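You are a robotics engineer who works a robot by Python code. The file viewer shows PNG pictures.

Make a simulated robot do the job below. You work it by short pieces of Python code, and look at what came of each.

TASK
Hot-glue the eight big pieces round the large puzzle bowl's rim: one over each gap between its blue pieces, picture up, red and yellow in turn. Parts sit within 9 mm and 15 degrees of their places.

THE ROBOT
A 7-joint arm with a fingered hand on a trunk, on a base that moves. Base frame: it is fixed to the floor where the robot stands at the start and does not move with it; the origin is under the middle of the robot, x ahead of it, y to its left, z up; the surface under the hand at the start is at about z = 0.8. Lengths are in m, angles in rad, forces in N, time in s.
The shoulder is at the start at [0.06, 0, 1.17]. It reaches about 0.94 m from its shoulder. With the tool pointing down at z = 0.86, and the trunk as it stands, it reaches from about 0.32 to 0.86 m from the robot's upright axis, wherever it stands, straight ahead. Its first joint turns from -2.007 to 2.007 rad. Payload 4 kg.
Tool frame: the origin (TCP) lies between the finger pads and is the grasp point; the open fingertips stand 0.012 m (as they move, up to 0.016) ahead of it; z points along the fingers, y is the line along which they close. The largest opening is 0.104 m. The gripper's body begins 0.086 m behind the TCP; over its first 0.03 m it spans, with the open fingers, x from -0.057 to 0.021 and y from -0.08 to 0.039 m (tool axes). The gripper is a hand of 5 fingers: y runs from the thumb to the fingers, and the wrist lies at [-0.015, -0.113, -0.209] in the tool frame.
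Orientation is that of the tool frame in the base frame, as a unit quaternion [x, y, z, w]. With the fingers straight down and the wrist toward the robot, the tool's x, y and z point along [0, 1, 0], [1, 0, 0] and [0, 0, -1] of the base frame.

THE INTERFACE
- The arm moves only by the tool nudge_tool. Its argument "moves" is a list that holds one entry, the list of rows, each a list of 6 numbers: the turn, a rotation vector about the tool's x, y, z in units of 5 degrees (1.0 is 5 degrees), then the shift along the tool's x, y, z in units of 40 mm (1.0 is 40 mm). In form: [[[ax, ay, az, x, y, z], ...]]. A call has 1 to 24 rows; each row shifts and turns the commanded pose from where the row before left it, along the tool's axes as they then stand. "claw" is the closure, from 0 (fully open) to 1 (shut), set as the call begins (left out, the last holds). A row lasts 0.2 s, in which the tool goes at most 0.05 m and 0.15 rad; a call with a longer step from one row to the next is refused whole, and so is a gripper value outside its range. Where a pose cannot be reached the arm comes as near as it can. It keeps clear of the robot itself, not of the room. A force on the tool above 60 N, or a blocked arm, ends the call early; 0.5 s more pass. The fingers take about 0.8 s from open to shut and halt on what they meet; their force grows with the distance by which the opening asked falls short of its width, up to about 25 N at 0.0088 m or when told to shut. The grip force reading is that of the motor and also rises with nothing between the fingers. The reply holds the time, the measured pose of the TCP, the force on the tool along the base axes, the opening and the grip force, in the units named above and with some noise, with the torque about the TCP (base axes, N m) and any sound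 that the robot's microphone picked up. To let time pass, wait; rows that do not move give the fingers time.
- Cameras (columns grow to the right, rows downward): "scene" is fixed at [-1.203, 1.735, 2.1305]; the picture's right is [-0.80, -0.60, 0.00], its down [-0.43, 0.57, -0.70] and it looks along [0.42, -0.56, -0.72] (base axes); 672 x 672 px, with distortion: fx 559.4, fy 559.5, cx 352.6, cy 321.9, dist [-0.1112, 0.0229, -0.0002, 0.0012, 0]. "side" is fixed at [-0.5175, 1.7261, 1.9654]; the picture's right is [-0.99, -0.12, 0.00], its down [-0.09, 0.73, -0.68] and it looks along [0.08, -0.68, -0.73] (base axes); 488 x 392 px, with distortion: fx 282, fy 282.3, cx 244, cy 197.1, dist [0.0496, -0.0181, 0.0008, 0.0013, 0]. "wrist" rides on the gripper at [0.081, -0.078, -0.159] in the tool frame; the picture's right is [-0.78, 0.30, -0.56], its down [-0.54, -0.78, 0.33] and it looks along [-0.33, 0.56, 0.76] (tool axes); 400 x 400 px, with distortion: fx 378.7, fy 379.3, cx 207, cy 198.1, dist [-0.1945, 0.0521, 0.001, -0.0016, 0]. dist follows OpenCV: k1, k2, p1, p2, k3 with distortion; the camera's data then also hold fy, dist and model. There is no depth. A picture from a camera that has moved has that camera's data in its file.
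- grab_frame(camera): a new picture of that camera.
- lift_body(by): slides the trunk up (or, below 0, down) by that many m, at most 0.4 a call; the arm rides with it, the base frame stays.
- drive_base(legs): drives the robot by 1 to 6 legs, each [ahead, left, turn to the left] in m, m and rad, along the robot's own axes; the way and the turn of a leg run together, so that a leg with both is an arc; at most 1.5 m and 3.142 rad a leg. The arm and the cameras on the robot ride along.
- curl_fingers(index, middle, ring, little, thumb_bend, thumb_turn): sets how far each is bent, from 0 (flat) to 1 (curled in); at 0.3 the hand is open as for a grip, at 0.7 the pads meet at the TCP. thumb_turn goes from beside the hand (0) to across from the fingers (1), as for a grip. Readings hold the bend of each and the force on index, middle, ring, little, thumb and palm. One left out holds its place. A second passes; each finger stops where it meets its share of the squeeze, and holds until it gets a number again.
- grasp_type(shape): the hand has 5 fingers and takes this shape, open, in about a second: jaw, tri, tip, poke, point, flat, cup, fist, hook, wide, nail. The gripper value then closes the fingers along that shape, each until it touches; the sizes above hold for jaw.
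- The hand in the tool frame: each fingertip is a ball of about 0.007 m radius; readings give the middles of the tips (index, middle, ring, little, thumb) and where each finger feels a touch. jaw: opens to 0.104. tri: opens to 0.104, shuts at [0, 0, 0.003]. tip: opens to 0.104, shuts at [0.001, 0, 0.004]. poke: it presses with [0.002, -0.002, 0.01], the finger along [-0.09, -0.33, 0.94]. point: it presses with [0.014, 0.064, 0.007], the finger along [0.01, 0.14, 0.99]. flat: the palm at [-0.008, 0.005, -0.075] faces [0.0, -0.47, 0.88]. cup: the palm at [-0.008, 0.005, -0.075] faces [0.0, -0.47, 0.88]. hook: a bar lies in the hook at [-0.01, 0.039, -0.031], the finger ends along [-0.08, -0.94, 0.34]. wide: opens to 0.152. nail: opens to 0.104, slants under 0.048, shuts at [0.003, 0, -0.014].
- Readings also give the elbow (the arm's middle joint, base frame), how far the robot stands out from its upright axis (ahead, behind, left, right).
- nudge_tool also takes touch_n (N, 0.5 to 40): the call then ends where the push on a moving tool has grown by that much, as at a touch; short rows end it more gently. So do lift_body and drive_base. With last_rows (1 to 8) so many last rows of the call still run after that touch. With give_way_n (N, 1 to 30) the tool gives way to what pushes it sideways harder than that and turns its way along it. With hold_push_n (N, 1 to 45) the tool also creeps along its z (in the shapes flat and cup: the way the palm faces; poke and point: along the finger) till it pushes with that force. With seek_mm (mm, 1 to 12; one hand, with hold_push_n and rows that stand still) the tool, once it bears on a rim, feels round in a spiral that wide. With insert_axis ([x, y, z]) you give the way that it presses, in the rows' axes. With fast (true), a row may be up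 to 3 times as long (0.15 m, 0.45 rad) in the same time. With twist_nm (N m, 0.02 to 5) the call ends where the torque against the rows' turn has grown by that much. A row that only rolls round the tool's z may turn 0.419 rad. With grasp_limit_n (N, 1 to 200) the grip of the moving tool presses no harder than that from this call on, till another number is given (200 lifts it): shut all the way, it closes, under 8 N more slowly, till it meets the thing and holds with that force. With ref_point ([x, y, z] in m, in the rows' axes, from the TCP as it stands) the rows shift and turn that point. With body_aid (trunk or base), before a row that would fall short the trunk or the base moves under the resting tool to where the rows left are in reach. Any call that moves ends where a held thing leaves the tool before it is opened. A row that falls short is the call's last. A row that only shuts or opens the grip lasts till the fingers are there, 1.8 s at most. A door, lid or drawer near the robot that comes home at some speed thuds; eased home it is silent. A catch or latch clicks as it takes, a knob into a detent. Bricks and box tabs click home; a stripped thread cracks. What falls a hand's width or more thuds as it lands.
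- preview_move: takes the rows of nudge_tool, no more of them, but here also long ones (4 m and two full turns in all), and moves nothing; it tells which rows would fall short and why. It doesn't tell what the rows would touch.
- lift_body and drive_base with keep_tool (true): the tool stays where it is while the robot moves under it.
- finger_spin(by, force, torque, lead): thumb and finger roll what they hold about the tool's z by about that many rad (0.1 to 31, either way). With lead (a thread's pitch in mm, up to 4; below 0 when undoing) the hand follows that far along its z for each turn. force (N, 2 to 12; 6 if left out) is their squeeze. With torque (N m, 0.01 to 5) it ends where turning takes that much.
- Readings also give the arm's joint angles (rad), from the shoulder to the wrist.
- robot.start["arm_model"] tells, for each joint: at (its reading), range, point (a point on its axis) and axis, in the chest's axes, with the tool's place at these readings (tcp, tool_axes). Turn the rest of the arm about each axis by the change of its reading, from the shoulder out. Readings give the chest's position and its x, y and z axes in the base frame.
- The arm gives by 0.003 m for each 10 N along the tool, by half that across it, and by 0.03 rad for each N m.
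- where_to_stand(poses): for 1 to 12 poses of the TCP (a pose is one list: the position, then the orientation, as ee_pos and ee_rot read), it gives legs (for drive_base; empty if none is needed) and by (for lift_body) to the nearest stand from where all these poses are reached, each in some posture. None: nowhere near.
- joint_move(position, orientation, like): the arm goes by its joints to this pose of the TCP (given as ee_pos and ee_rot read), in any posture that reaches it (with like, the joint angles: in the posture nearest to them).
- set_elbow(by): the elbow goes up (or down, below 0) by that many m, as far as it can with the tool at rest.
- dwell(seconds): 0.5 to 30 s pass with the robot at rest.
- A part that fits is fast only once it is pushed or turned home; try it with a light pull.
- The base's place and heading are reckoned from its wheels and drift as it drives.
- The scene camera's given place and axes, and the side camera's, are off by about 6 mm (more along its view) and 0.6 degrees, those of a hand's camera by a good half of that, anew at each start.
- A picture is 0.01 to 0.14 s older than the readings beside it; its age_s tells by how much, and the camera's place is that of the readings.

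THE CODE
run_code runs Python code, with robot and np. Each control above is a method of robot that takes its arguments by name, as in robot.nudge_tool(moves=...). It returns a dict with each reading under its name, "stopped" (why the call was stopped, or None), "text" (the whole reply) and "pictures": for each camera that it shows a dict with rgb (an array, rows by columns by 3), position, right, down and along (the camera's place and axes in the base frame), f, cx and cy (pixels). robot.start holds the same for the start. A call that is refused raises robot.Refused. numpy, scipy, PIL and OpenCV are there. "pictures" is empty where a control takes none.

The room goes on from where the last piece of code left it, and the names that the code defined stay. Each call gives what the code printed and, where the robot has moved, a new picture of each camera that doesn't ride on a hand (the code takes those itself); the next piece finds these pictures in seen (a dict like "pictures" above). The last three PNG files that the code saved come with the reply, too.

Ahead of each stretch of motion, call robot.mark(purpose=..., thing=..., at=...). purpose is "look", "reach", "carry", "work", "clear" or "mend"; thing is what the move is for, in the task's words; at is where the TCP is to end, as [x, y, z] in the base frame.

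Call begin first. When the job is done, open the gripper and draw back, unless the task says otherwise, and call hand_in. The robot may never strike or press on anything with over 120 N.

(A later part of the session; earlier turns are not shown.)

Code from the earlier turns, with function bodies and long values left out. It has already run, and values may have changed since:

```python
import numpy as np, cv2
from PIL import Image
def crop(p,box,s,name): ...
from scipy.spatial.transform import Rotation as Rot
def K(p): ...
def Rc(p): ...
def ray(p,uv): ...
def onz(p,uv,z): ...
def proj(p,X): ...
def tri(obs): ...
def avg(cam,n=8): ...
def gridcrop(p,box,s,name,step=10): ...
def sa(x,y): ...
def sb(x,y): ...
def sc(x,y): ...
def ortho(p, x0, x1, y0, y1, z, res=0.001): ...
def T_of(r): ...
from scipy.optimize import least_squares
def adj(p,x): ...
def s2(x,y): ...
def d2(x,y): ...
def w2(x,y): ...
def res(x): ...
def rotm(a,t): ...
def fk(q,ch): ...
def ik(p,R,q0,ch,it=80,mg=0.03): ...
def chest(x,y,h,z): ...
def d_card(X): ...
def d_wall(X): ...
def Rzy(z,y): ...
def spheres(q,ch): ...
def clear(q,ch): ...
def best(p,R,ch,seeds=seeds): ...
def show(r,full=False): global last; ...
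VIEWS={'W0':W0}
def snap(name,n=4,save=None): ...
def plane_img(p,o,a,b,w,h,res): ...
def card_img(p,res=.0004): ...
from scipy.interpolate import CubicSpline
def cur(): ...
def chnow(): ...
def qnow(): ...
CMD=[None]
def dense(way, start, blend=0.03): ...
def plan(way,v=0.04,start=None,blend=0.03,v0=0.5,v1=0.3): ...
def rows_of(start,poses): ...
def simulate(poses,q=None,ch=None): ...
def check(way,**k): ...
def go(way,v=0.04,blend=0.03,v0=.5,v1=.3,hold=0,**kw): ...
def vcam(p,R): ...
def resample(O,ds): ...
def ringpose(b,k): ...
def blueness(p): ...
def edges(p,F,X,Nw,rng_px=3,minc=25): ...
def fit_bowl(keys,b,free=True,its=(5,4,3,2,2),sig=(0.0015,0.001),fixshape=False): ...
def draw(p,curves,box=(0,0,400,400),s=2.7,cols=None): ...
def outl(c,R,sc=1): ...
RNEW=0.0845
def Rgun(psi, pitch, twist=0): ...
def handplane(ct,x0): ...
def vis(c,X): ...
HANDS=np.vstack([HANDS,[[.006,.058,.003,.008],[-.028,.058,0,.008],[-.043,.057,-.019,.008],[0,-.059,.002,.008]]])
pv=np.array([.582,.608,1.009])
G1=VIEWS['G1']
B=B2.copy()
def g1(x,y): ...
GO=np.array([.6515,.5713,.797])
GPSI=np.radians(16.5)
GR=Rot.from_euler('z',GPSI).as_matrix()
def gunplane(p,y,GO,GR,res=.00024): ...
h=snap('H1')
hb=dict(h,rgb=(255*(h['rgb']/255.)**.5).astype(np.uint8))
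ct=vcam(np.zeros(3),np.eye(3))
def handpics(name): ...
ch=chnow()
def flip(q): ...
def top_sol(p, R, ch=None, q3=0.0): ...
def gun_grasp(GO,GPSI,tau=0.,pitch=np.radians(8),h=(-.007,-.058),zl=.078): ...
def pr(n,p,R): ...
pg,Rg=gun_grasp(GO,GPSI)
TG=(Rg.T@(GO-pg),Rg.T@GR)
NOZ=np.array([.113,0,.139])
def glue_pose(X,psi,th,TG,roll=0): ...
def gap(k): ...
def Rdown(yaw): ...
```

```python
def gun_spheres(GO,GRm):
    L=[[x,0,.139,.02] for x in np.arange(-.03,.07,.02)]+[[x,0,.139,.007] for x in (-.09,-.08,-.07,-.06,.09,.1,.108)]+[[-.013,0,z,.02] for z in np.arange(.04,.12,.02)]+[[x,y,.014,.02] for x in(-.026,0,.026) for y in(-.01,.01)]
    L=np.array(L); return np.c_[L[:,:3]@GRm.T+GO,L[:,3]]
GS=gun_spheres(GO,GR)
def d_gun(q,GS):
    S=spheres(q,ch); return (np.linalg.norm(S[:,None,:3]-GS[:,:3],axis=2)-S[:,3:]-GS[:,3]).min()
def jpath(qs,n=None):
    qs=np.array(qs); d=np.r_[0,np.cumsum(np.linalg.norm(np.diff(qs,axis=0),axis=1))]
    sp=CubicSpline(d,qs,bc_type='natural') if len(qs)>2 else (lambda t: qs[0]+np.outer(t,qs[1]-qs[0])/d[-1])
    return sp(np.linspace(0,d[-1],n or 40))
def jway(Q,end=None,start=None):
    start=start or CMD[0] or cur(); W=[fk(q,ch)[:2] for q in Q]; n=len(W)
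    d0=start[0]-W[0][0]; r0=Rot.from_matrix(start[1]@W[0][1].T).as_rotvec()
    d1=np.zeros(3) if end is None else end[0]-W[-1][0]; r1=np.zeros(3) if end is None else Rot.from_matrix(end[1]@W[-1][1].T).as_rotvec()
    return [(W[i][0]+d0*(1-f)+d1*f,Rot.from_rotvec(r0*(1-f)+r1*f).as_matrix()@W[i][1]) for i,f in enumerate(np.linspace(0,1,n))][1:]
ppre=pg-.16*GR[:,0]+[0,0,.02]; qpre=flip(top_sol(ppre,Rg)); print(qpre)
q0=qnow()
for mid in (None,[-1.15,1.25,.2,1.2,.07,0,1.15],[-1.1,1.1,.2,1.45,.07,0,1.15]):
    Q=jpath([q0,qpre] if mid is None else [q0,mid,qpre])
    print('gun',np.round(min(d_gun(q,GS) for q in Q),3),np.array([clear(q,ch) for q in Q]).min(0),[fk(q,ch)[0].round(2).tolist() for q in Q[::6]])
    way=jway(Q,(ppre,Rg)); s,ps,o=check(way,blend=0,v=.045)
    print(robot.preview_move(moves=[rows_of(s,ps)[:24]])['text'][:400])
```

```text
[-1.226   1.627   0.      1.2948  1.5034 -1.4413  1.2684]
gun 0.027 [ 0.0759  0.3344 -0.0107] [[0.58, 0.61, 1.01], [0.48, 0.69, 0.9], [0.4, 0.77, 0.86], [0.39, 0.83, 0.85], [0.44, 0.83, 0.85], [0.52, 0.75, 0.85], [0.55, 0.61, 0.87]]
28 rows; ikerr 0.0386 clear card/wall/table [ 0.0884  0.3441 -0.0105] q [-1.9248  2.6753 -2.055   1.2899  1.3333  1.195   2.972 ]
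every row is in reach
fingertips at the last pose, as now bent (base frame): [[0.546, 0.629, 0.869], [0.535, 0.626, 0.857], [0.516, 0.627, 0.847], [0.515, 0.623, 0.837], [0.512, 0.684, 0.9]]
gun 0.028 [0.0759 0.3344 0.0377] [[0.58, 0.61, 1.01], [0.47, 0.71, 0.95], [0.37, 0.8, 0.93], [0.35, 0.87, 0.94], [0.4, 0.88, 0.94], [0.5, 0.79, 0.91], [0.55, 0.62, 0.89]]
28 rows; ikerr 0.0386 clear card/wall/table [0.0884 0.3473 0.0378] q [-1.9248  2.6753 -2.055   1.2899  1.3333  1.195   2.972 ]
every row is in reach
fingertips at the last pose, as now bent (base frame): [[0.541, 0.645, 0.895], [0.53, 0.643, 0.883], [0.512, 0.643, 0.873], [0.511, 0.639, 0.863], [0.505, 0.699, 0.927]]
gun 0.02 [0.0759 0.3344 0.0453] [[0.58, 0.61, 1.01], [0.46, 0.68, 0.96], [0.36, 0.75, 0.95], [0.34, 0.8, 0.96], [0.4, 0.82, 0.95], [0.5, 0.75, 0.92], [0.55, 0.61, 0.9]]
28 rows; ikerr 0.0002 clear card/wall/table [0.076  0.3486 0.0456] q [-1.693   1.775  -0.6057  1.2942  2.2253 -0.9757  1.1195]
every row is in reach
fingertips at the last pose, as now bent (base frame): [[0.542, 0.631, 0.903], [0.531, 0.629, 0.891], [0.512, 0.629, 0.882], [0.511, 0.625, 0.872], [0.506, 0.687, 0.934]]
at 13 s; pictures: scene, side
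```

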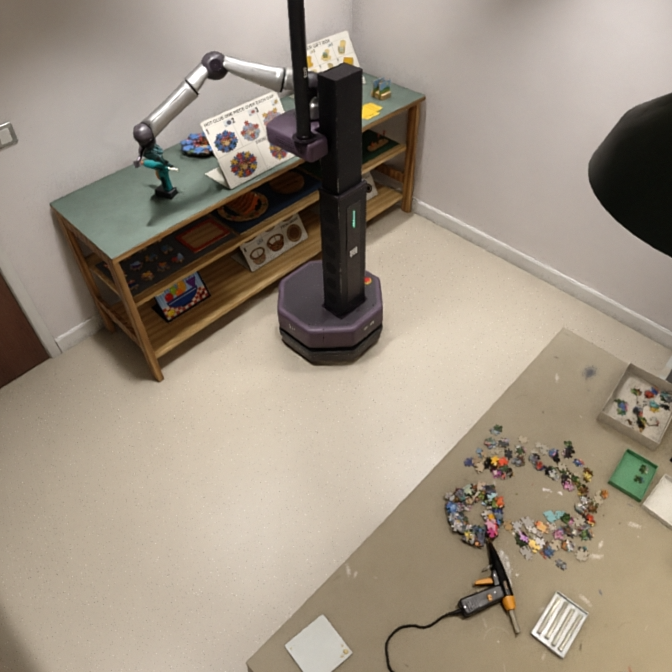

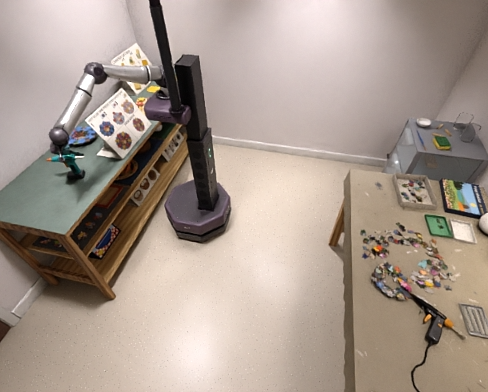

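```python
for q1 in ([-1.05,1.2,0,1.45,1.2,-.6,1.15],[-1.1,1.25,0,1.4,1.3,-.8,1.15],[-1.15,1.3,0,1.35,1.35,-1.0,1.15],[-1.2,1.35,0,1.35,1.4,-1.15,1.2]):
    Q=jpath([q0,q1]); W=np.array([fk(q,ch)[0] for q in Q]); d=W[-1]-W[0]; d/=np.linalg.norm(d)
    print('gun',np.round(min(d_gun(q,GS) for q in Q),3),np.array([clear(q,ch) for q in Q]).min(0),'dev',np.linalg.norm(np.cross(W-W[0],d),axis=1).max().round(3),'low',W[:,2].min().round(3),W[::8].round(2).tolist(),W[-1])
```

```text
gun 0.007 [0.1895 0.3344 0.0687] dev 0.211 low 0.913 [[0.58, 0.61, 1.01], [0.48, 0.68, 0.93], [0.42, 0.75, 0.91], [0.44, 0.8, 0.93], [0.52, 0.77, 0.94]] [0.5988 0.6643 0.9536]
gun 0.006 [0.1922 0.3344 0.0687] dev 0.239 low 0.911 [[0.58, 0.61, 1.01], [0.47, 0.69, 0.93], [0.41, 0.78, 0.91], [0.45, 0.83, 0.93], [0.54, 0.78, 0.95]] [0.6051 0.656  0.963 ]
gun 0.016 [0.1937 0.3344 0.0689] dev 0.251 low 0.91 [[0.58, 0.61, 1.01], [0.47, 0.7, 0.92], [0.41, 0.8, 0.91], [0.45, 0.85, 0.94], [0.55, 0.79, 0.96]] [0.6029 0.6516 0.978 ]
gun 0.006 [0.1823 0.3344 0.0614] dev 0.229 low 0.903 [[0.58, 0.61, 1.01], [0.46, 0.71, 0.92], [0.4, 0.82, 0.91], [0.44, 0.86, 0.93], [0.54, 0.78, 0.95]] [0.5822 0.6342 0.9736]
at 13 s; pictures: none, as the robot has not moved
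```

```python
from scipy.optimize import minimize
ppre=pg-.17*GR[:,0]+.02*GR[:,1]+[0,0,.03]; qpre=flip(top_sol(ppre,Rg))
def legs(qs,n=12): return np.vstack([jpath([a,b],n) for a,b in zip(qs[:-1],qs[1:])])
def cost(qm):
    Q=legs([q0,qm,qpre]); W=np.array([fk(q,ch)[0] for q in Q]); cl=np.array([clear(q,ch) for q in Q]).min(0); g=min(d_gun(q,GS) for q in Q[1:-1])
    return np.linalg.norm(np.diff(W,axis=0),axis=1).sum()+.1*np.linalg.norm(np.diff(Q,axis=0),axis=1).sum()+20*(max(0,.04-g)+max(0,.07-cl[0])+max(0,.06-cl[2]))
s=minimize(cost,[-1.1,1.2,.2,1.35,.07,0,1.15],method='Nelder-Mead',options=dict(maxfev=500,initial_simplex=np.array([-1.1,1.2,.2,1.35,.07,0,1.15])+np.vstack([np.zeros(7),.2*np.eye(7)])))
qm=s.x; Q=legs([q0,qm,qpre]); print(qm,qpre,s.fun)
for q in Q[::2]: print(fk(q,ch)[0].round(3),round(d_gun(q,GS),3),np.round(clear(q,ch),3))
```

```text
[-0.8723  1.0523  0.0338  1.3794 -0.3547  0.2776  1.2327] [-1.2741  1.6037  0.      1.2945  1.5533 -1.4513  1.2442] 1.4464558463704078
[0.579 0.607 1.008] 0.048 [0.219 0.334 0.188]
[0.562 0.619 0.979] 0.032 [0.228 0.347 0.156]
[0.545 0.63  0.958] 0.029 [0.235 0.36  0.133]
[0.534 0.64  0.946] 0.028 [0.228 0.37  0.12 ]
[0.532 0.649 0.943] 0.029 [0.217 0.373 0.118]
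[0.542 0.655 0.95 ] 0.025 [0.2   0.368 0.122]
[0.552 0.655 0.957] 0.021 [0.19  0.361 0.127]
[0.533 0.732 0.943] 0.073 [0.215 0.393 0.102]
[0.54  0.766 0.935] 0.093 [0.229 0.396 0.089]
[0.559 0.75  0.924] 0.086 [0.237 0.383 0.072]
[0.568 0.688 0.909] 0.042 [0.206 0.373 0.056]
[0.55  0.597 0.901] 0.021 [0.139 0.395 0.052]
at 13 s; pictures: none, as the robot has not moved
```

```python
HB=HANDS[:7].copy()
def sethand(extra=None):
    global HANDS
    t=np.array(last['fingertips']); base=np.array([[.01,.028,-.075],[-.011,.028,-.075],[-.03,.026,-.078],[-.048,.022,-.082],[0,-.024,-.088]])
    HANDS=np.vstack([HB,np.c_[t,np.full(5,.008)],np.c_[(t+base)/2+[0,.006,0],[.014]*4+[.02]]]+([] if extra is None else [extra]))
sethand()
ppre=pg-.18*GR[:,0]+.015*GR[:,1]+[0,0,.03]; qpre=flip(top_sol(ppre,Rg))
for qm in ([-1.0,1.0,.1,1.5,-.3,.25,1.23],[-1.0,1.05,.1,1.45,-.3,.25,1.23],[-1.0,1.1,.1,1.45,0,0.1,1.23]):
    Q=legs([q0,qm,qpre]); W=np.array([fk(q,ch)[0] for q in Q]); print(np.round([d_gun(q,GS) for q in Q],3),np.array([clear(q,ch) for q in Q]).min(0),W[11],W[:,1].max(),W[:,2].min())
    for A in (W[:12],W[12:]):
        d=A[-1]-A[0]; d/=np.linalg.norm(d); print('  dev',np.linalg.norm(np.cross(A-A[0],d),axis=1).max().round(3),'sink',min(A[0,2],A[-1,2])-A[:,2].min())
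```

```text
[0.07  0.078 0.086 0.089 0.096 0.102 0.107 0.113 0.12  0.122 0.123 0.122 0.122 0.135 0.145 0.149 0.147 0.137 0.121 0.095 0.07  0.056 0.04  0.041] [0.106  0.3636 0.0565] [0.4314 0.7032 0.9585] 0.7873741171218392 0.8986198188400574
  dev 0.027 sink 0.014786081823933817
  dev 0.102 sink 0.003692895944782615
[0.07  0.077 0.084 0.086 0.093 0.099 0.104 0.11  0.116 0.117 0.118 0.117 0.117 0.132 0.144 0.15  0.145 0.136 0.121 0.095 0.071 0.057 0.041 0.041] [0.106  0.3636 0.0549] [0.4372 0.7104 0.9436] 0.7902782273554433 0.8959683435642435
  dev 0.026 sink 0.010729415777468443
  dev 0.093 sink 0.006344371220596501
[0.07  0.079 0.083 0.09  0.098 0.108 0.117 0.122 0.126 0.128 0.127 0.122 0.122 0.131 0.136 0.135 0.128 0.117 0.097 0.076 0.06  0.048 0.042 0.041] [0.106  0.3636 0.054 ] [0.4367 0.7387 0.9353] 0.7784534044414263 0.8935493629426546
  dev 0.04 sink 0.016739529992156887
  dev 0.082 sink 0.008763351842185352
at 13 s; pictures: none, as the robot has not moved
```

```python
def jmove(p,R,q):
    r=robot.joint_move(position=[float(v) for v in p],orientation=Rot.from_matrix(R).as_quat().tolist(),like=[float(v) for v in q]); show(r); CMD[0]=None
    print('  q',r['joint angles'],'err',np.array(r['ee_pos'])-p,r['bend'],r['fingertips']); return r
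robot.mark(purpose='reach',thing='hot glue gun',at=ppre.tolist())
qm=np.array([-1.0,1.03,.1,1.48,-.05,0.15,1.23]); pm,Rm=fk(qm,ch)[:2]
jmove(pm,Rm,qm)
Q=legs([qnow(),qpre]); sethand(); g=min(d_gun(q,GS) for q in Q); cl=np.array([clear(q,ch) for q in Q]).min(0); print(g,cl)
if g>.03 and cl.min()>.04 and not last['stopped']:
    jmove(ppre,Rg,qpre); handpics('G2')
```

```text
t 15.7 p [0.4356, 0.7345, 0.9619] F [0.2, -0.4, -0.1] w 0.0509 g 0.0 ff [0.0, 0.0, 0.0, 0.0, 0.0, 0.0] stop None
  q [-0.998, 1.033, 0.108, 1.475, -0.099, 0.155, 1.278] err [ 0.0004  0.0001 -0.0003] [0.85, 0.77, 0.99, 0.9, 0.11, 0.81] [[0.0047, -0.0155, -0.0264], [-0.0102, -0.0061, -0.0103], [-0.0243, -0.0123, -0.061], [-0.0341, -0.0162, -0.0491], [0.0245, -0.0758, -0.0068]]
0.05188938398670067 [0.106  0.4575 0.0575]
t 18.6 p [0.5191, 0.5408, 0.9026] F [0.6, 0.9, 0.9] w 0.0508 g 0.1 ff [0.0, 0.1, 0.0, 0.1, 0.1, 0.1] stop None
  q [-1.262, 1.6, 0.03, 1.325, 1.532, -1.478, 1.272] err [-0.0001  0.0003  0.0003] [0.85, 0.77, 1.0, 0.92, 0.11, 0.81] [[0.0047, -0.0155, -0.0264], [-0.0102, -0.0061, -0.0103], [-0.0252, -0.0105, -0.0628], [-0.0341, -0.015, -0.0531], [0.0245, -0.0758, -0.0068]]
[[ 584.7024  763.3919]
 [ 611.1622  768.7205]
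 [ 890.707   780.9421]
 [ 873.5149  841.1009]
 [ 278.1548 1088.6395]]
at 19 s; pictures: scene, side, a.png, b.png
```

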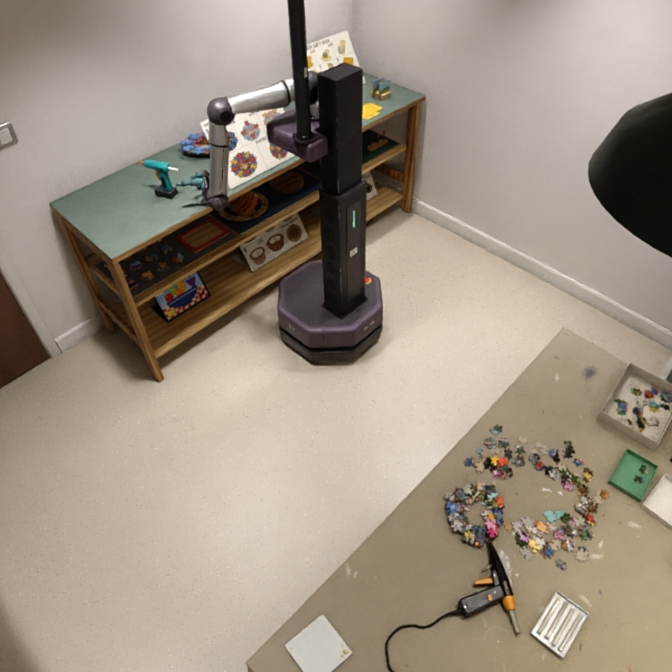

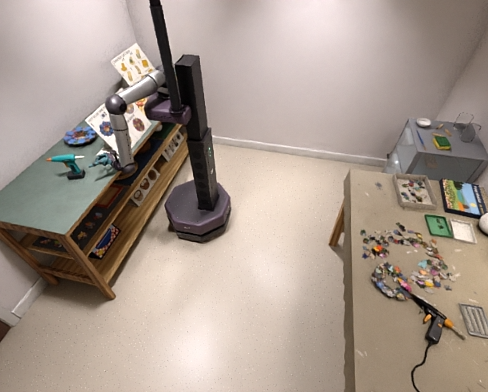

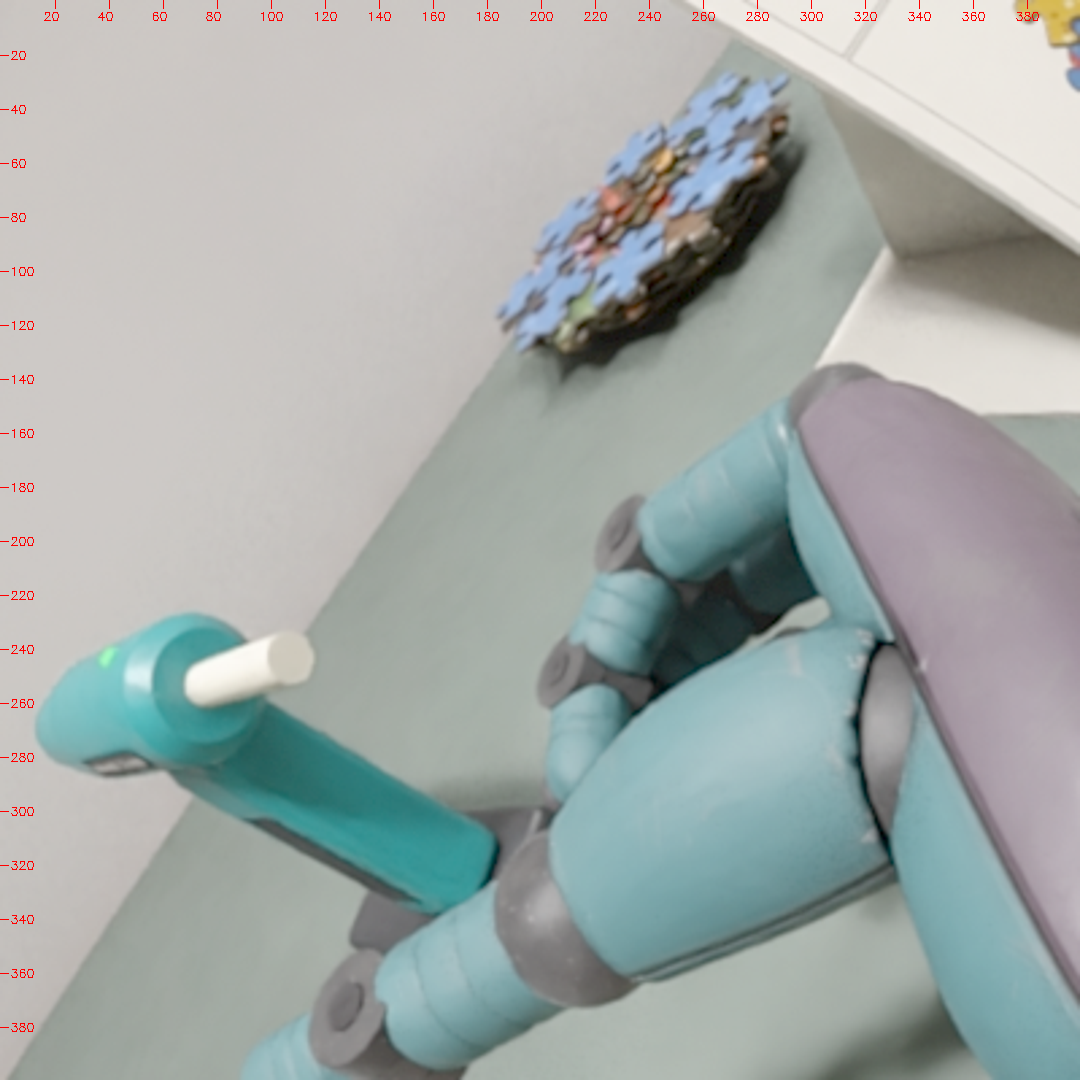

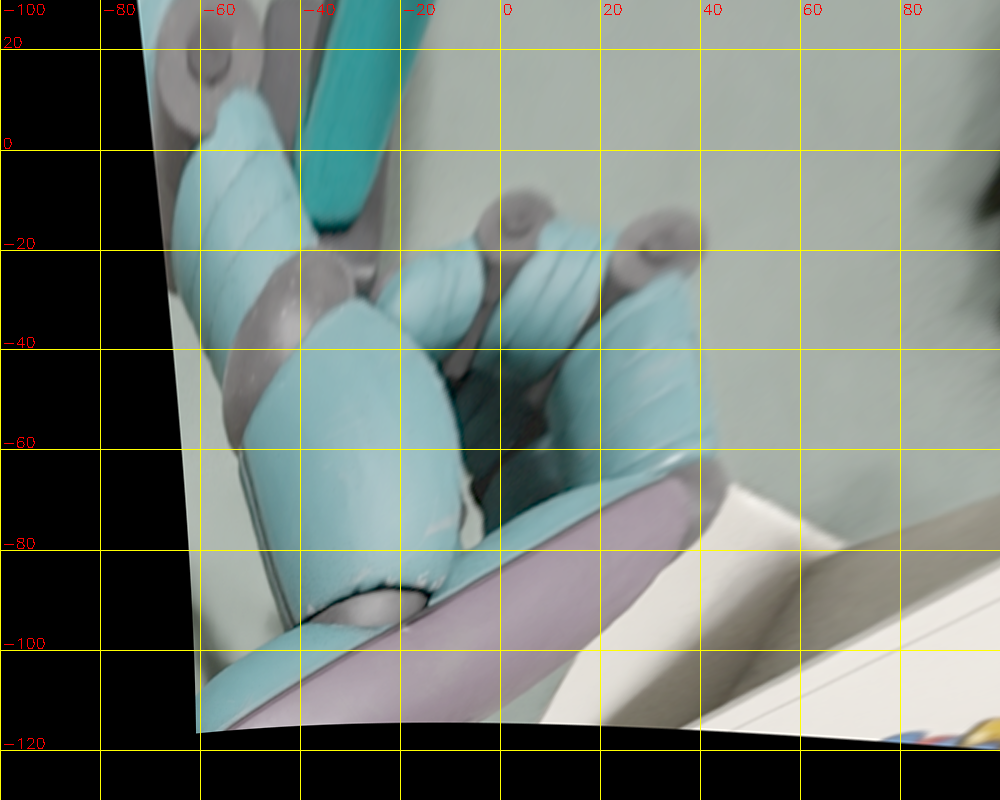

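```python
G2=VIEWS['G2']; H2=VIEWS['H2']
for n,a,b in(('led',w2(496,622),w2(108,657)),('stickend',g1(515,1014),w2(290,657)),('stickbase',g1(640,765),w2(205,685)),('pad_bot_back',g1(275,470),w2(412,901)),('pad_top_back',g1(487,527),w2(268,820))):
    X,e=tri([(G1,a),(G2,b)]); print(n,X,e,(GR.T@(X-GO)*1000).round(1))
def circ(x,r,z=.139): t=np.linspace(0,2*np.pi,25); return np.c_[np.full(25,x),r*np.cos(t),z+r*np.sin(t)]
def rrect(x0,x1,w,r,z):
    L=[]
    for cx,cy,a in((x1-r,w-r,0),(x0+r,w-r,90),(x0+r,-w+r,180),(x1-r,-w+r,270)):
        t=np.radians(a+np.linspace(0,90,5)); L+=list(np.c_[cx+r*np.cos(t),cy+r*np.sin(t),np.full(5,z)])
    return np.array(L+L[:1])
def gunwire():
    return [circ(-.093,.0055),circ(-.047,.0055),circ(-.047,.014),circ(-.040,.0185),circ(.03,.0185),circ(.077,.012),circ(.1,.0035),np.array([[-.093,0,.139],[.113,0,.139]]),
     rrect(-.033,.002,.013,.006,.029),rrect(-.031,.005,.013,.006,.075),rrect(-.029,.008,.013,.006,.118),rrect(.005,.025,.006,.002,.077),rrect(.005,.025,.006,.002,.118),rrect(-.042,.042,.025,.004,0),rrect(-.042,.042,.025,.004,.027)]
def bright(p,g=.55): return dict(p,rgb=(255*(p['rgb']/255.)**g).astype(np.uint8))
def gundraw(p,o,R,box,s): return draw(bright(p),[w@R.T+o for w in gunwire()],box,s,[(255,0,0)]*20)
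Image.fromarray(gundraw(G1,GO,GR,(5,85,245,325),4.5)).save('a.png');Image.fromarray(gundraw(G2,GO,GR,(0,200,220,380),5.5)).save('b.png')
B3,xs3=fit_bowl(['W2','W3','W4','G1','G2'],B)
Image.fromarray(draw(bright(G2),[outl(*ringpose(B3,k),B3[6]) for k in range(8)],(175,15,305,145),8)).save('c.png')
```

```text
led [0.6269 0.5699 0.9584] [0.27, 0.33] [-24.    5.6 161.4]
stickend [0.562  0.551  0.9394] [1.25, 1.56] [-91.6   6.  142.4]
stickbase [0.6025 0.5635 0.9401] [0.78, 0.9] [-49.2   6.4 143.1]
pad_bot_back [0.6233 0.5848 0.8483] [0.56, 0.53] [-23.2  20.9  51.3]
pad_top_back [0.6241 0.584  0.8998] [0.63, 0.71] [-22.6  20.  102.8]
bowl [ 0.8068  0.2106  0.8362  0.0779  0.0026 -0.1781  1.0061  0.0003] deg [  0.1515 -10.2037] n [837, 1054, 1096, 596, 678] med 0.279417713511389
[[ 0.0002  0.0002 -0.0002  0.      0.0001 -0.    ]
 [-0.0003  0.0009  0.0003  0.0001 -0.0001 -0.0001]
 [-0.0011  0.0001 -0.0003 -0.     -0.0001  0.0017]
 [-0.0014  0.0006 -0.0003 -0.001   0.      0.    ]
 [ 0.0008  0.0027  0.0009  0.0001  0.0001 -0.0002]]
at 19 s; pictures: a.png, b.png, c.png
```

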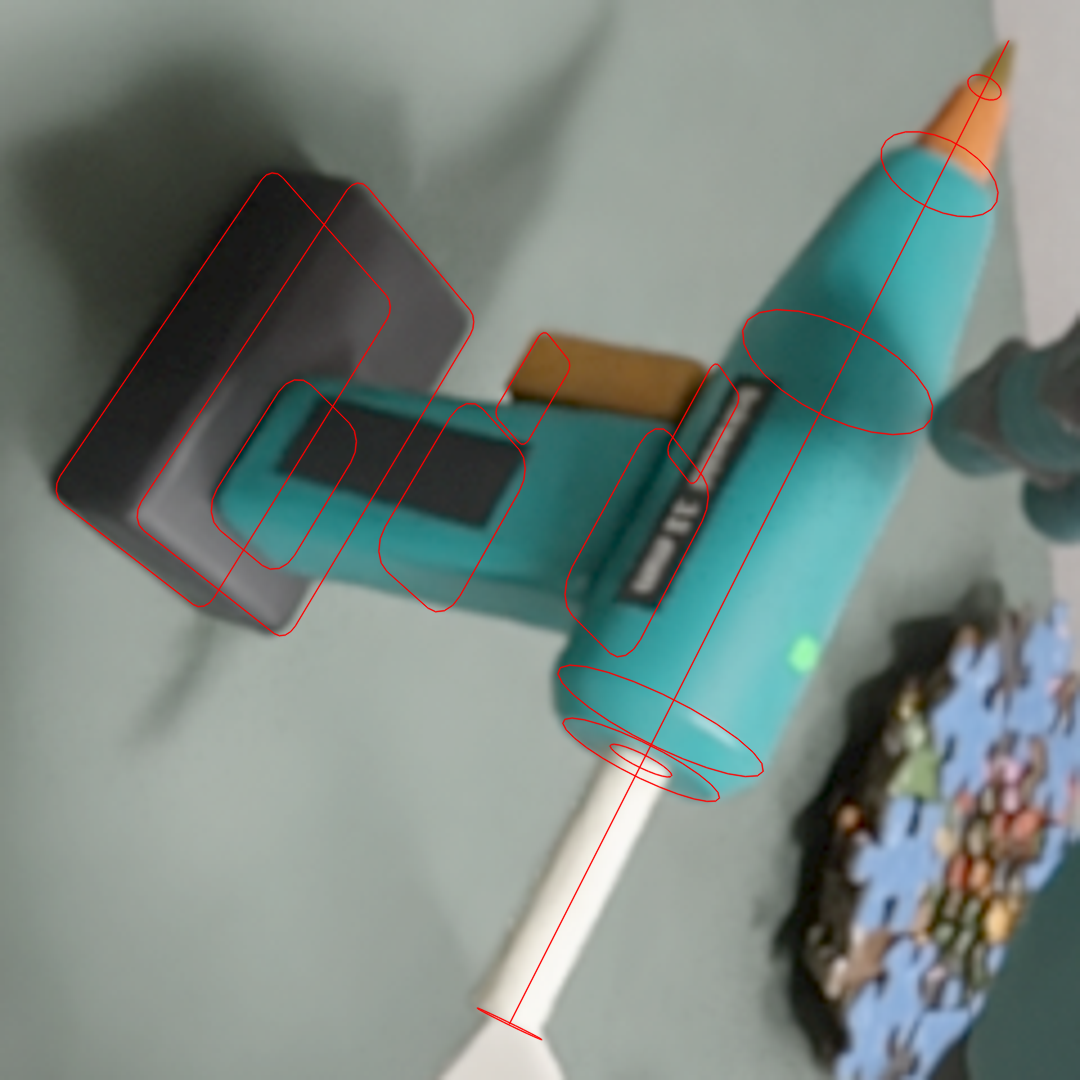

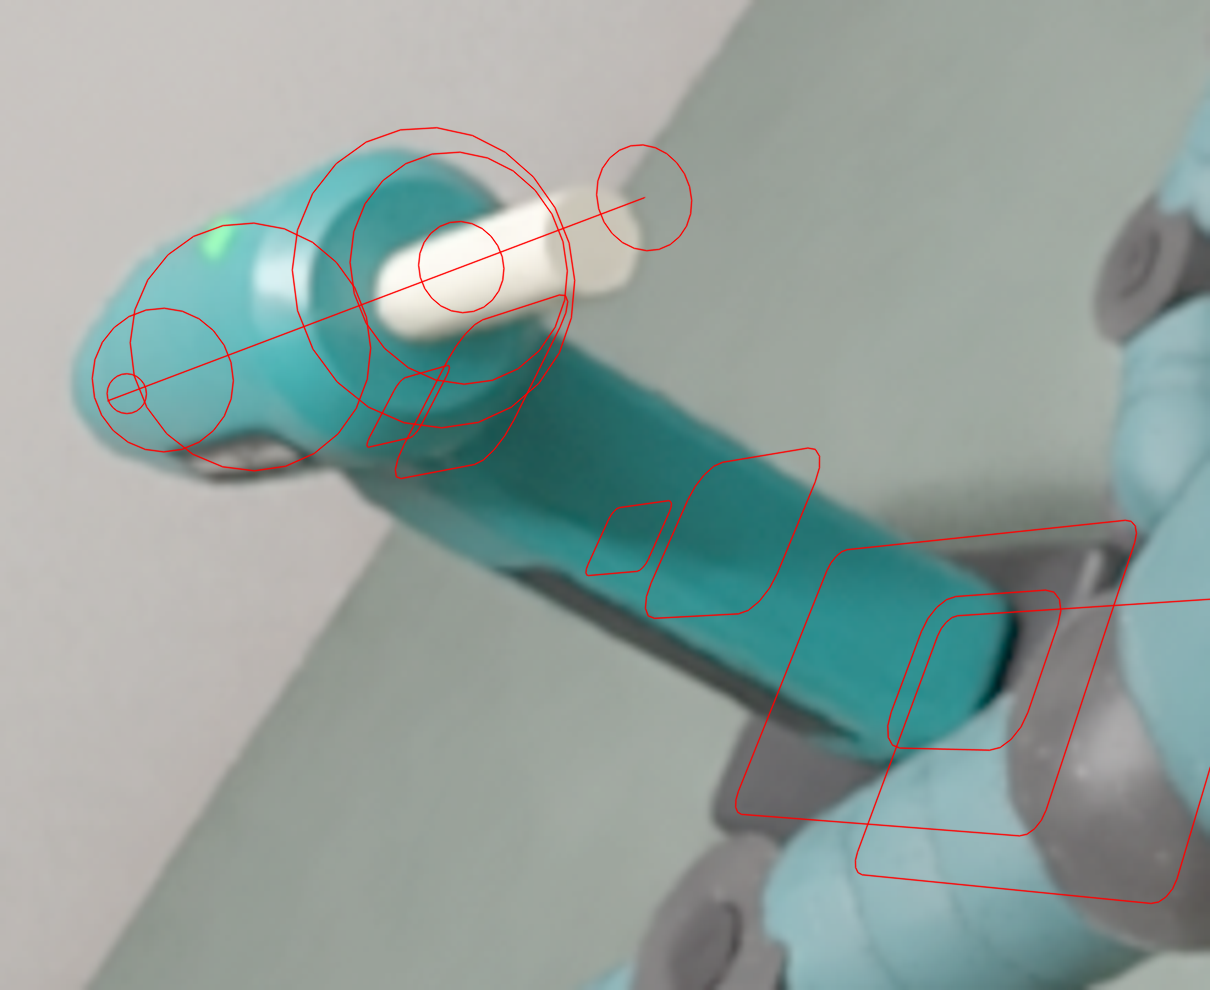

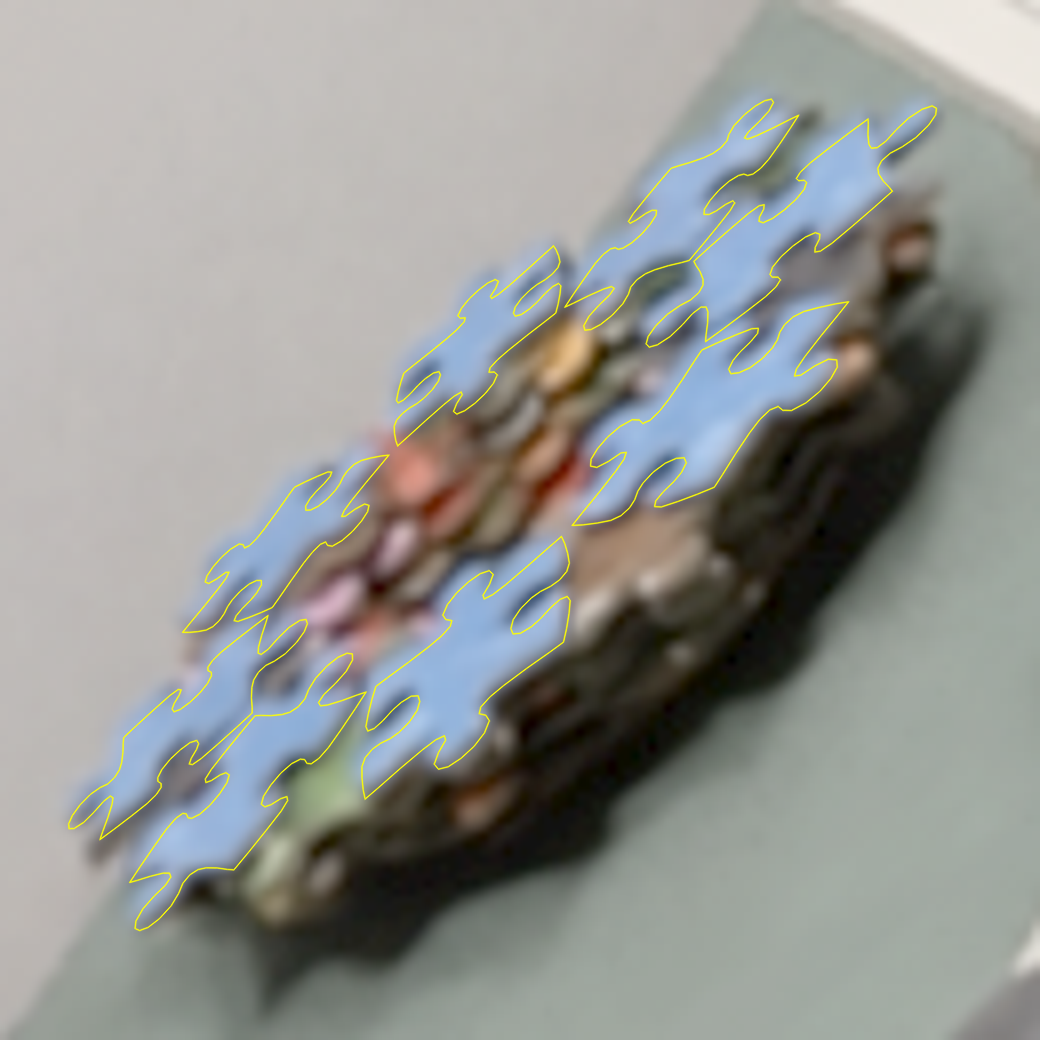

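```python
B=B3.copy(); B[4]=0
G1a=adj(G1,xs3[3]);G2a=adj(G2,xs3[4])
def g2(x,y): return (x/5.5-.5,200+y/5.5-.5)
MP={'stickend':(-.093,0,.139),'stickbase':(-.047,0,.139),'led':(-.022,0,.158),'noz':(.113,0,.139),'p1':(-.02,.014,.041),'p2':(-.02,.014,.097),'bfl':(.041,.024,.027),'bfr':(.041,-.024,.027),'bbl0':(-.041,.024,0)}
OB=[(G1a,'stickend',g1(515,1016)),(G1a,'stickbase',g1(642,765)),(G1a,'led',g1(804,655)),(G1a,'noz',g1(1012,42)),(G1a,'p1',g1(275,470)),(G1a,'p2',g1(487,527)),(G1a,'bfl',g1(352,182)),(G1a,'bfr',g1(468,322)),(G1a,'bbl0',g1(53,485)),
(G2a,'stickend',g2(592,241)),(G2a,'stickbase',g2(420,294)),(G2a,'led',g2(216,238)),(G2a,'p1',g2(862,739)),(G2a,'p2',g2(545,569)),(G2a,'bfl',g2(714,812)),(G2a,'bfr',g2(1116,548))]
def f(z): return np.concatenate([proj(c,z[:3]+Rot.from_euler('z',z[3]).apply(z[4]*np.array(MP[n])))-uv for c,n,uv in OB])
s=least_squares(f,np.r_[GO,GPSI,1],loss='soft_l1'); print(s.x,np.degrees(s.x[3]),s.fun.reshape(-1,2).round(1).tolist())
GO=s.x[:3].copy();GPSI=s.x[3];GSC=s.x[4];GR=Rot.from_euler('z',GPSI).as_matrix()
def gundraw(p,o,R,box,s): return draw(bright(p),[(GSC*w)@R.T+o for w in gunwire()],box,s,[(255,0,0)]*20)
Image.fromarray(gundraw(G1a,GO,GR,(5,85,245,325),4.5)).save('a.png');Image.fromarray(gundraw(G2a,GO,GR,(0,200,220,380),5.5)).save('b.png')
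print('foot',tri([(G1a,w2(322,832)),(G2a,w2(886,245))]))
```

```text
[0.6465 0.5755 0.8036 0.2683 0.9782] 15.37367467031394 [[-3.3, 1.0], [-1.4, -1.5], [-0.8, -0.6], [-0.3, 1.2], [-1.3, -1.5], [-1.2, -1.4], [1.4, -0.3], [1.1, 0.4], [-0.5, 0.1], [-0.5, -2.2], [-0.7, -1.3], [0.4, -1.0], [0.1, -0.4], [1.0, -1.1], [-1.7, 0.0], [-55.6, 2.1]]
foot (array([0.6575, 0.2546, 0.7535]), [17.23, 21.66])
at 19 s; pictures: a.png, b.png
```

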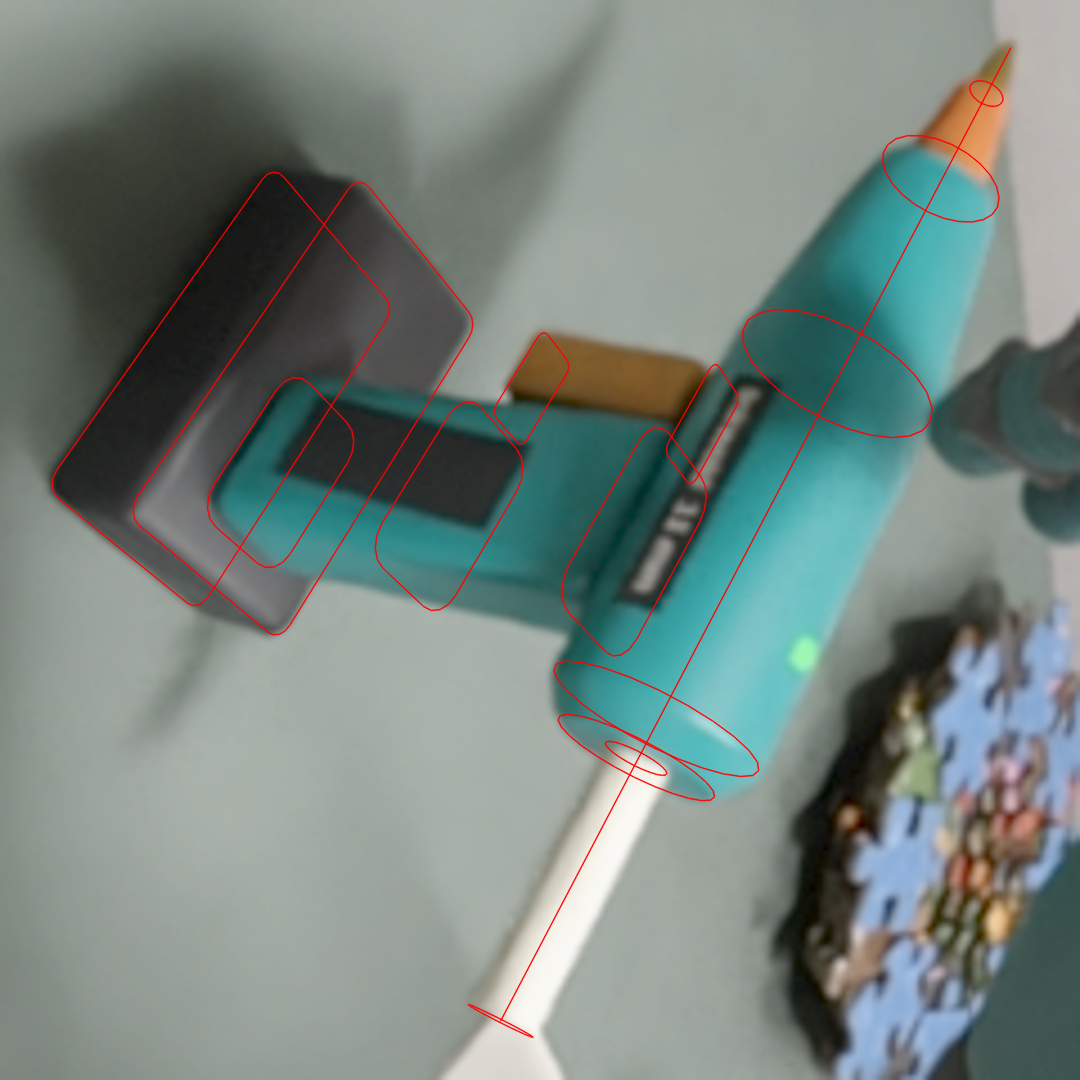

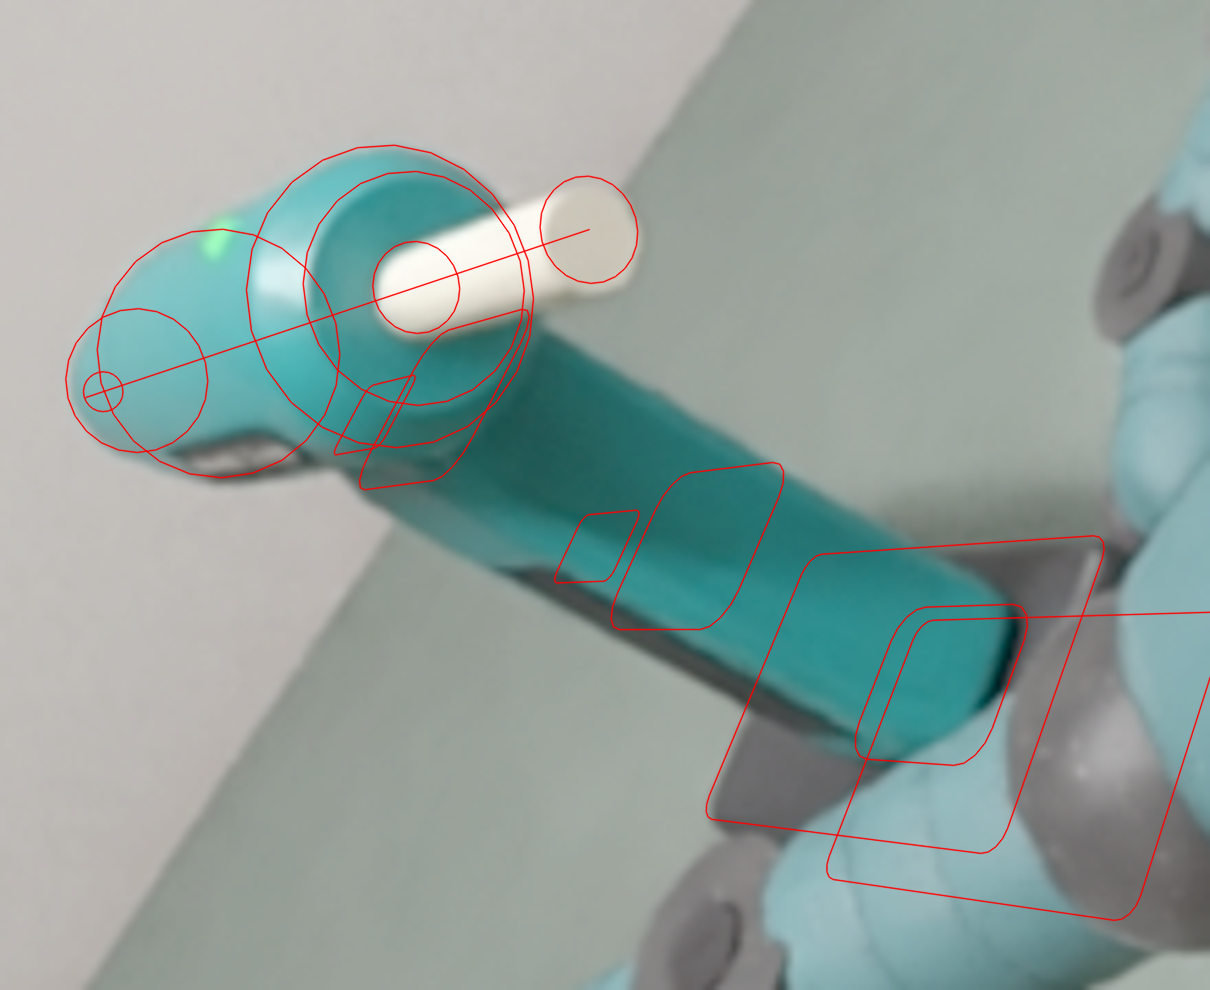

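```python
GPSI=np.radians(15.7);GR=Rot.from_euler('z',GPSI).as_matrix(); NOZ=np.array([.114,0,.139])*GSC
pg,Rg=gun_grasp(GO,GPSI,pitch=np.radians(4.5),h=(-.0035,-.055),zl=.0845); print(pg)
p1=pg-.05*GR[:,0]
way=[(pg-.12*GR[:,0]+[0,0,.003],Rg),(p1,Rg)]
check(way,v=.02)
robot.mark(purpose='reach',thing='hot glue gun',at=pg.tolist())
go([(pg-.125*GR[:,0]+[0,0,.003],Rg)],v=.015,claw=0.,v0=.3,v1=1); print(last['bend'])
if max(last['bend'][:4])<.4:
    go([(p1,Rg)],v=.025); h=snap('G3'); Image.fromarray(gundraw(h,GO,GR,(0,0,400,400),2.7)).save('a.png')
```

```text
[0.6877 0.5835 0.8868]
8 rows; ikerr 0.0002 clear card/wall/table [0.1051 0.3497 0.0367] q [-1.1219  1.7857 -0.0652  0.8546  1.478  -1.3764  1.0342]
t 20.1 p [0.5671, 0.5487, 0.8892] F [0.0, -0.1, -0.5] w 0.0954 g 0.1 ff [0.1, 0.1, 0.0, 0.0, 0.1, 0.0] stop None
  err [-0.0002 -0.001  -0.0006] [-0.0063  0.0005  0.0016] q [-1.21, 1.702, -0.019, 1.122, 1.501, -1.466, 1.206] clear [0.1091 0.4196 0.0405]
   ["joints allow a turn about the tool's z of: [2.618, -0.349]"]
[0.31, 0.3, 0.3, 0.31, 0.34, 0.97]
t 21.7 p [0.6393, 0.5696, 0.8874] F [0.4, -0.1, 0.1] w 0.0954 g 0.0 ff [0.0, 0.0, 0.0, 0.0, 0.0, 0.1] stop None
  err [-0.0002 -0.0003  0.0006] [-0.0063  0.0005  0.0016] q [-1.117, 1.784, -0.051, 0.86, 1.459, -1.389, 1.033] clear [0.14   0.3509 0.0374]
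   ["joints allow a turn about the tool's z of: [2.618, 0.0]"]
at 22 s; pictures: scene, side, a.png
```

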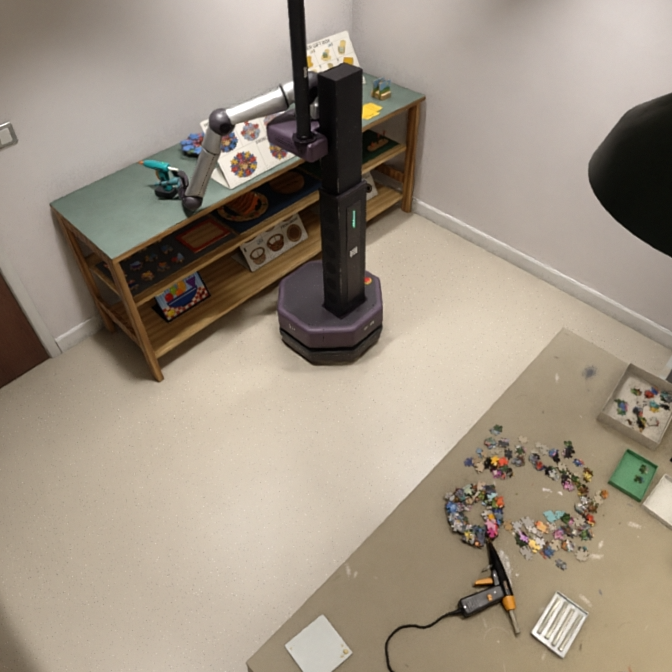

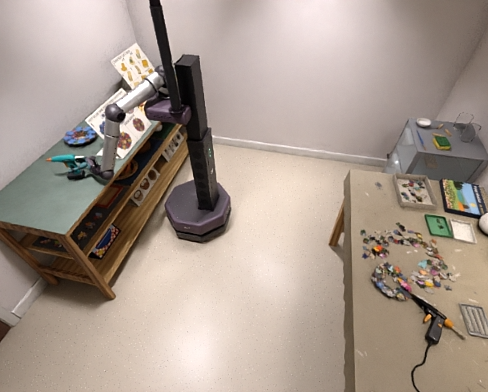

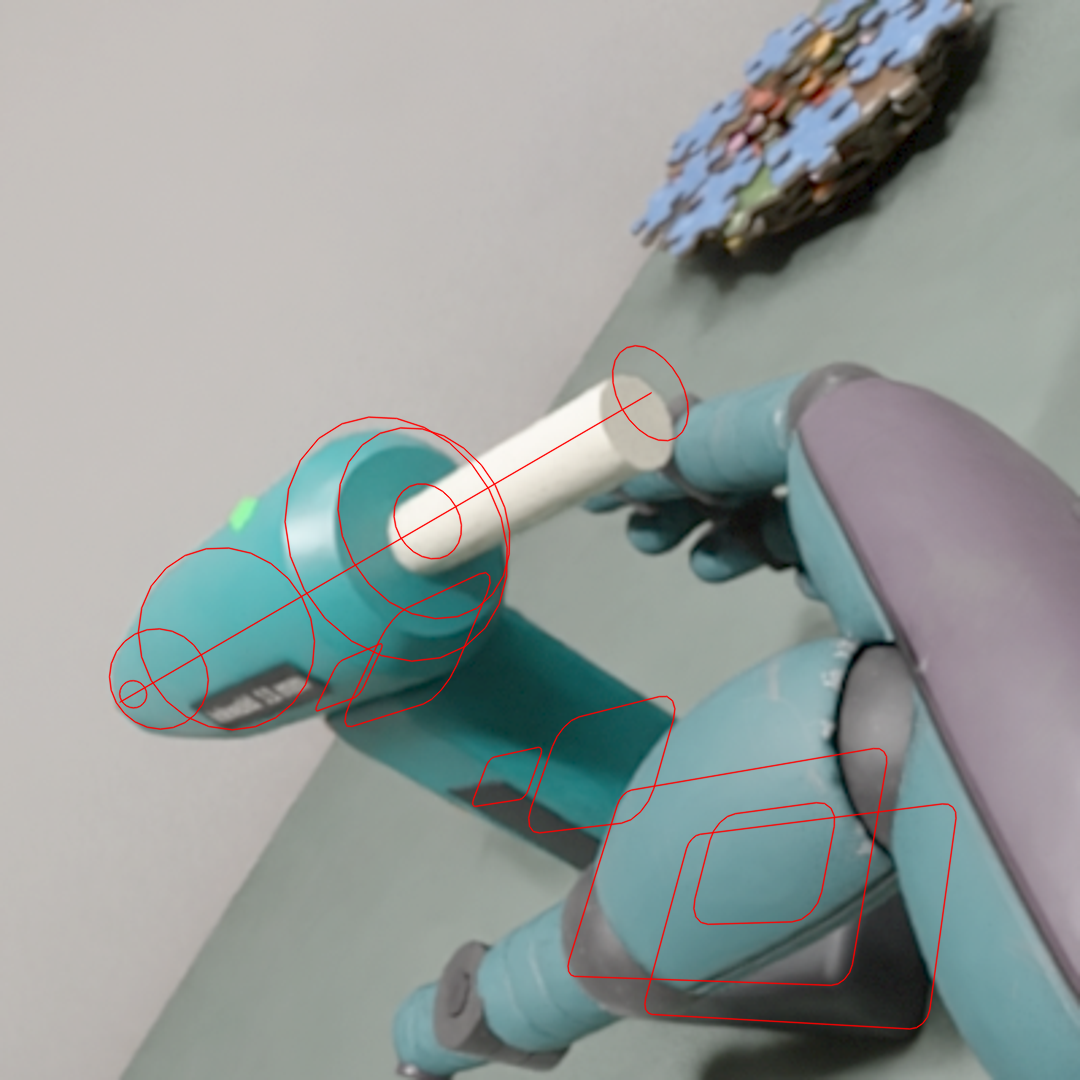

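```python
G3=VIEWS['G3']; print(last['fingertips'],last['bend'])
def eecam(p):
    c=vcam(*p['ee']); c['rgb']=p['rgb']; return c
OB=[o for o in OB if not(o[0] is G2a and o[1]=='bfr')]
OB3=[('stickend',w2(637,423)),('stickbase',w2(423,541)),('led',w2(243,513)),('p2',w2(492,784)),('bbl0',w2(927,1031))]
MP['stickend']=(-.0915,0,.139)
for c3 in (G3,eecam(G3)):
    def f(z): return np.concatenate([proj(c3,z[:3]+Rot.from_euler('z',z[3]).apply(GSC*np.array(MP[n])))-uv for n,uv in OB3]+[(z-np.r_[GO,GPSI])/[.003,.003,.003,.01]])
    s=least_squares(f,np.r_[GO,GPSI]); print(s.x,np.degrees(s.x[3]),GR.T@(s.x[:3]-GO),s.fun[:-4].reshape(-1,2).round(1).tolist())
print(G3['position']-eecam(G3)['position'])
```

```text
[[0.0067, 0.0588, 0.0025], [-0.011, 0.0582, 0.0036], [-0.0278, 0.0601, -0.0004], [-0.0433, 0.0572, -0.0191], [0.0003, -0.0607, 0.0005]] [0.31, 0.3, 0.3, 0.31, 0.34, 0.97]
[0.6467 0.5777 0.803  0.269 ] 15.411825108045011 [ 0.0008  0.002  -0.0006] [[-0.9, -1.0], [-0.3, -1.3], [-0.0, 0.3], [4.5, 1.1], [-3.1, 1.8]]
[0.6454 0.5778 0.8037 0.2696] 15.445584135591464 [-0.0004  0.0025  0.    ] [[-0.5, -1.1], [-0.1, -1.4], [0.1, 0.2], [4.2, 1.1], [-4.0, 2.2]]
[ 0.0014 -0.0008 -0.0009]
at 22 s; pictures: none, as the robot has not moved
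```

```python
GO=np.array([.646,.5778,.8034]);GPSI=np.radians(15.5);GR=Rot.from_euler('z',GPSI).as_matrix()
pg,Rg=gun_grasp(GO,GPSI,pitch=np.radians(4.5),h=(-.0035,-.055),zl=.0845)
go([(pg-.025*GR[:,0],Rg),(pg,Rg)],v=.015,v1=.2,blend=.01); print(last['text'])
h=snap('G4'); Image.fromarray(gundraw(h,GO,GR,(0,0,400,400),2.7)).save('a.png')
```

```text
t 25.4 p [0.6625, 0.5781, 0.885] F [0.1, -0.3, 0.0] w 0.0954 g 0.1 ff [0.1, 0.0, 0.1, 0.0, 0.0, 0.1] stop None
  err [-0.0247 -0.0075 -0.0016] [-0.003  -0.0018  0.0078] q [-1.087, 1.826, -0.052, 0.742, 1.452, -1.365, 0.958] clear [0.1541 0.3296 0.0352]
   ["out of reach, approached as far as the arm can: row 3 (row 3: the arm would meet the robot's body; short by 0.007 m and 0.0 rad)", "joints allow a turn about the tool's z of: [2.618, 0.0]"]
clock: 25.4
ee_pos: [0.6625, 0.5781, 0.885]
ee_rot: [0.727, 0.103, 0.673, -0.093]
contact_force: [0.1, -0.3, 0.0]
ft_torque: [0.01, 0.0, 0.0]
grip_width: 0.0954
grasp_force: 0.1
shape: jaw
bend: [0.31, 0.3, 0.3, 0.31, 0.34, 0.97]
finger forces: [0.1, 0.0, 0.1, 0.0, 0.0, 0.1]
fingertips: [[0.0067, 0.0588, 0.0025], [-0.011, 0.0582, 0.0036], [-0.0278, 0.0601, -0.0004], [-0.0433, 0.0572, -0.0191], [0.0003, -0.0607, 0.0005]]
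joint angles: [-1.087, 1.826, -0.052, 0.742, 1.452, -1.365, 0.958]
elbow: [0.3096, 0.4765, 1.184]
out of reach, approached as far as the arm can: row 3 (row 3: the arm would meet the robot's body; short by 0.007 m and 0.0 rad)
joints allow a turn about the tool's z of: [2.618, 0.0]
trunk travel left (down, up): [-0.849, 0.141]
robot x, y, heading: [0.0622, 0.2033, -0.111]
stands out: [0.591, 0.276, 0.526, 0.276]
chest position: [0.0627, 0.2057, 1.2693]
chest axes: [[0.9938, -0.1114, -0.0011], [0.1114, 0.9938, -0.0025], [0.0014, 0.0023, 1.0]]
at 26 s; pictures: scene, side, a.png
```

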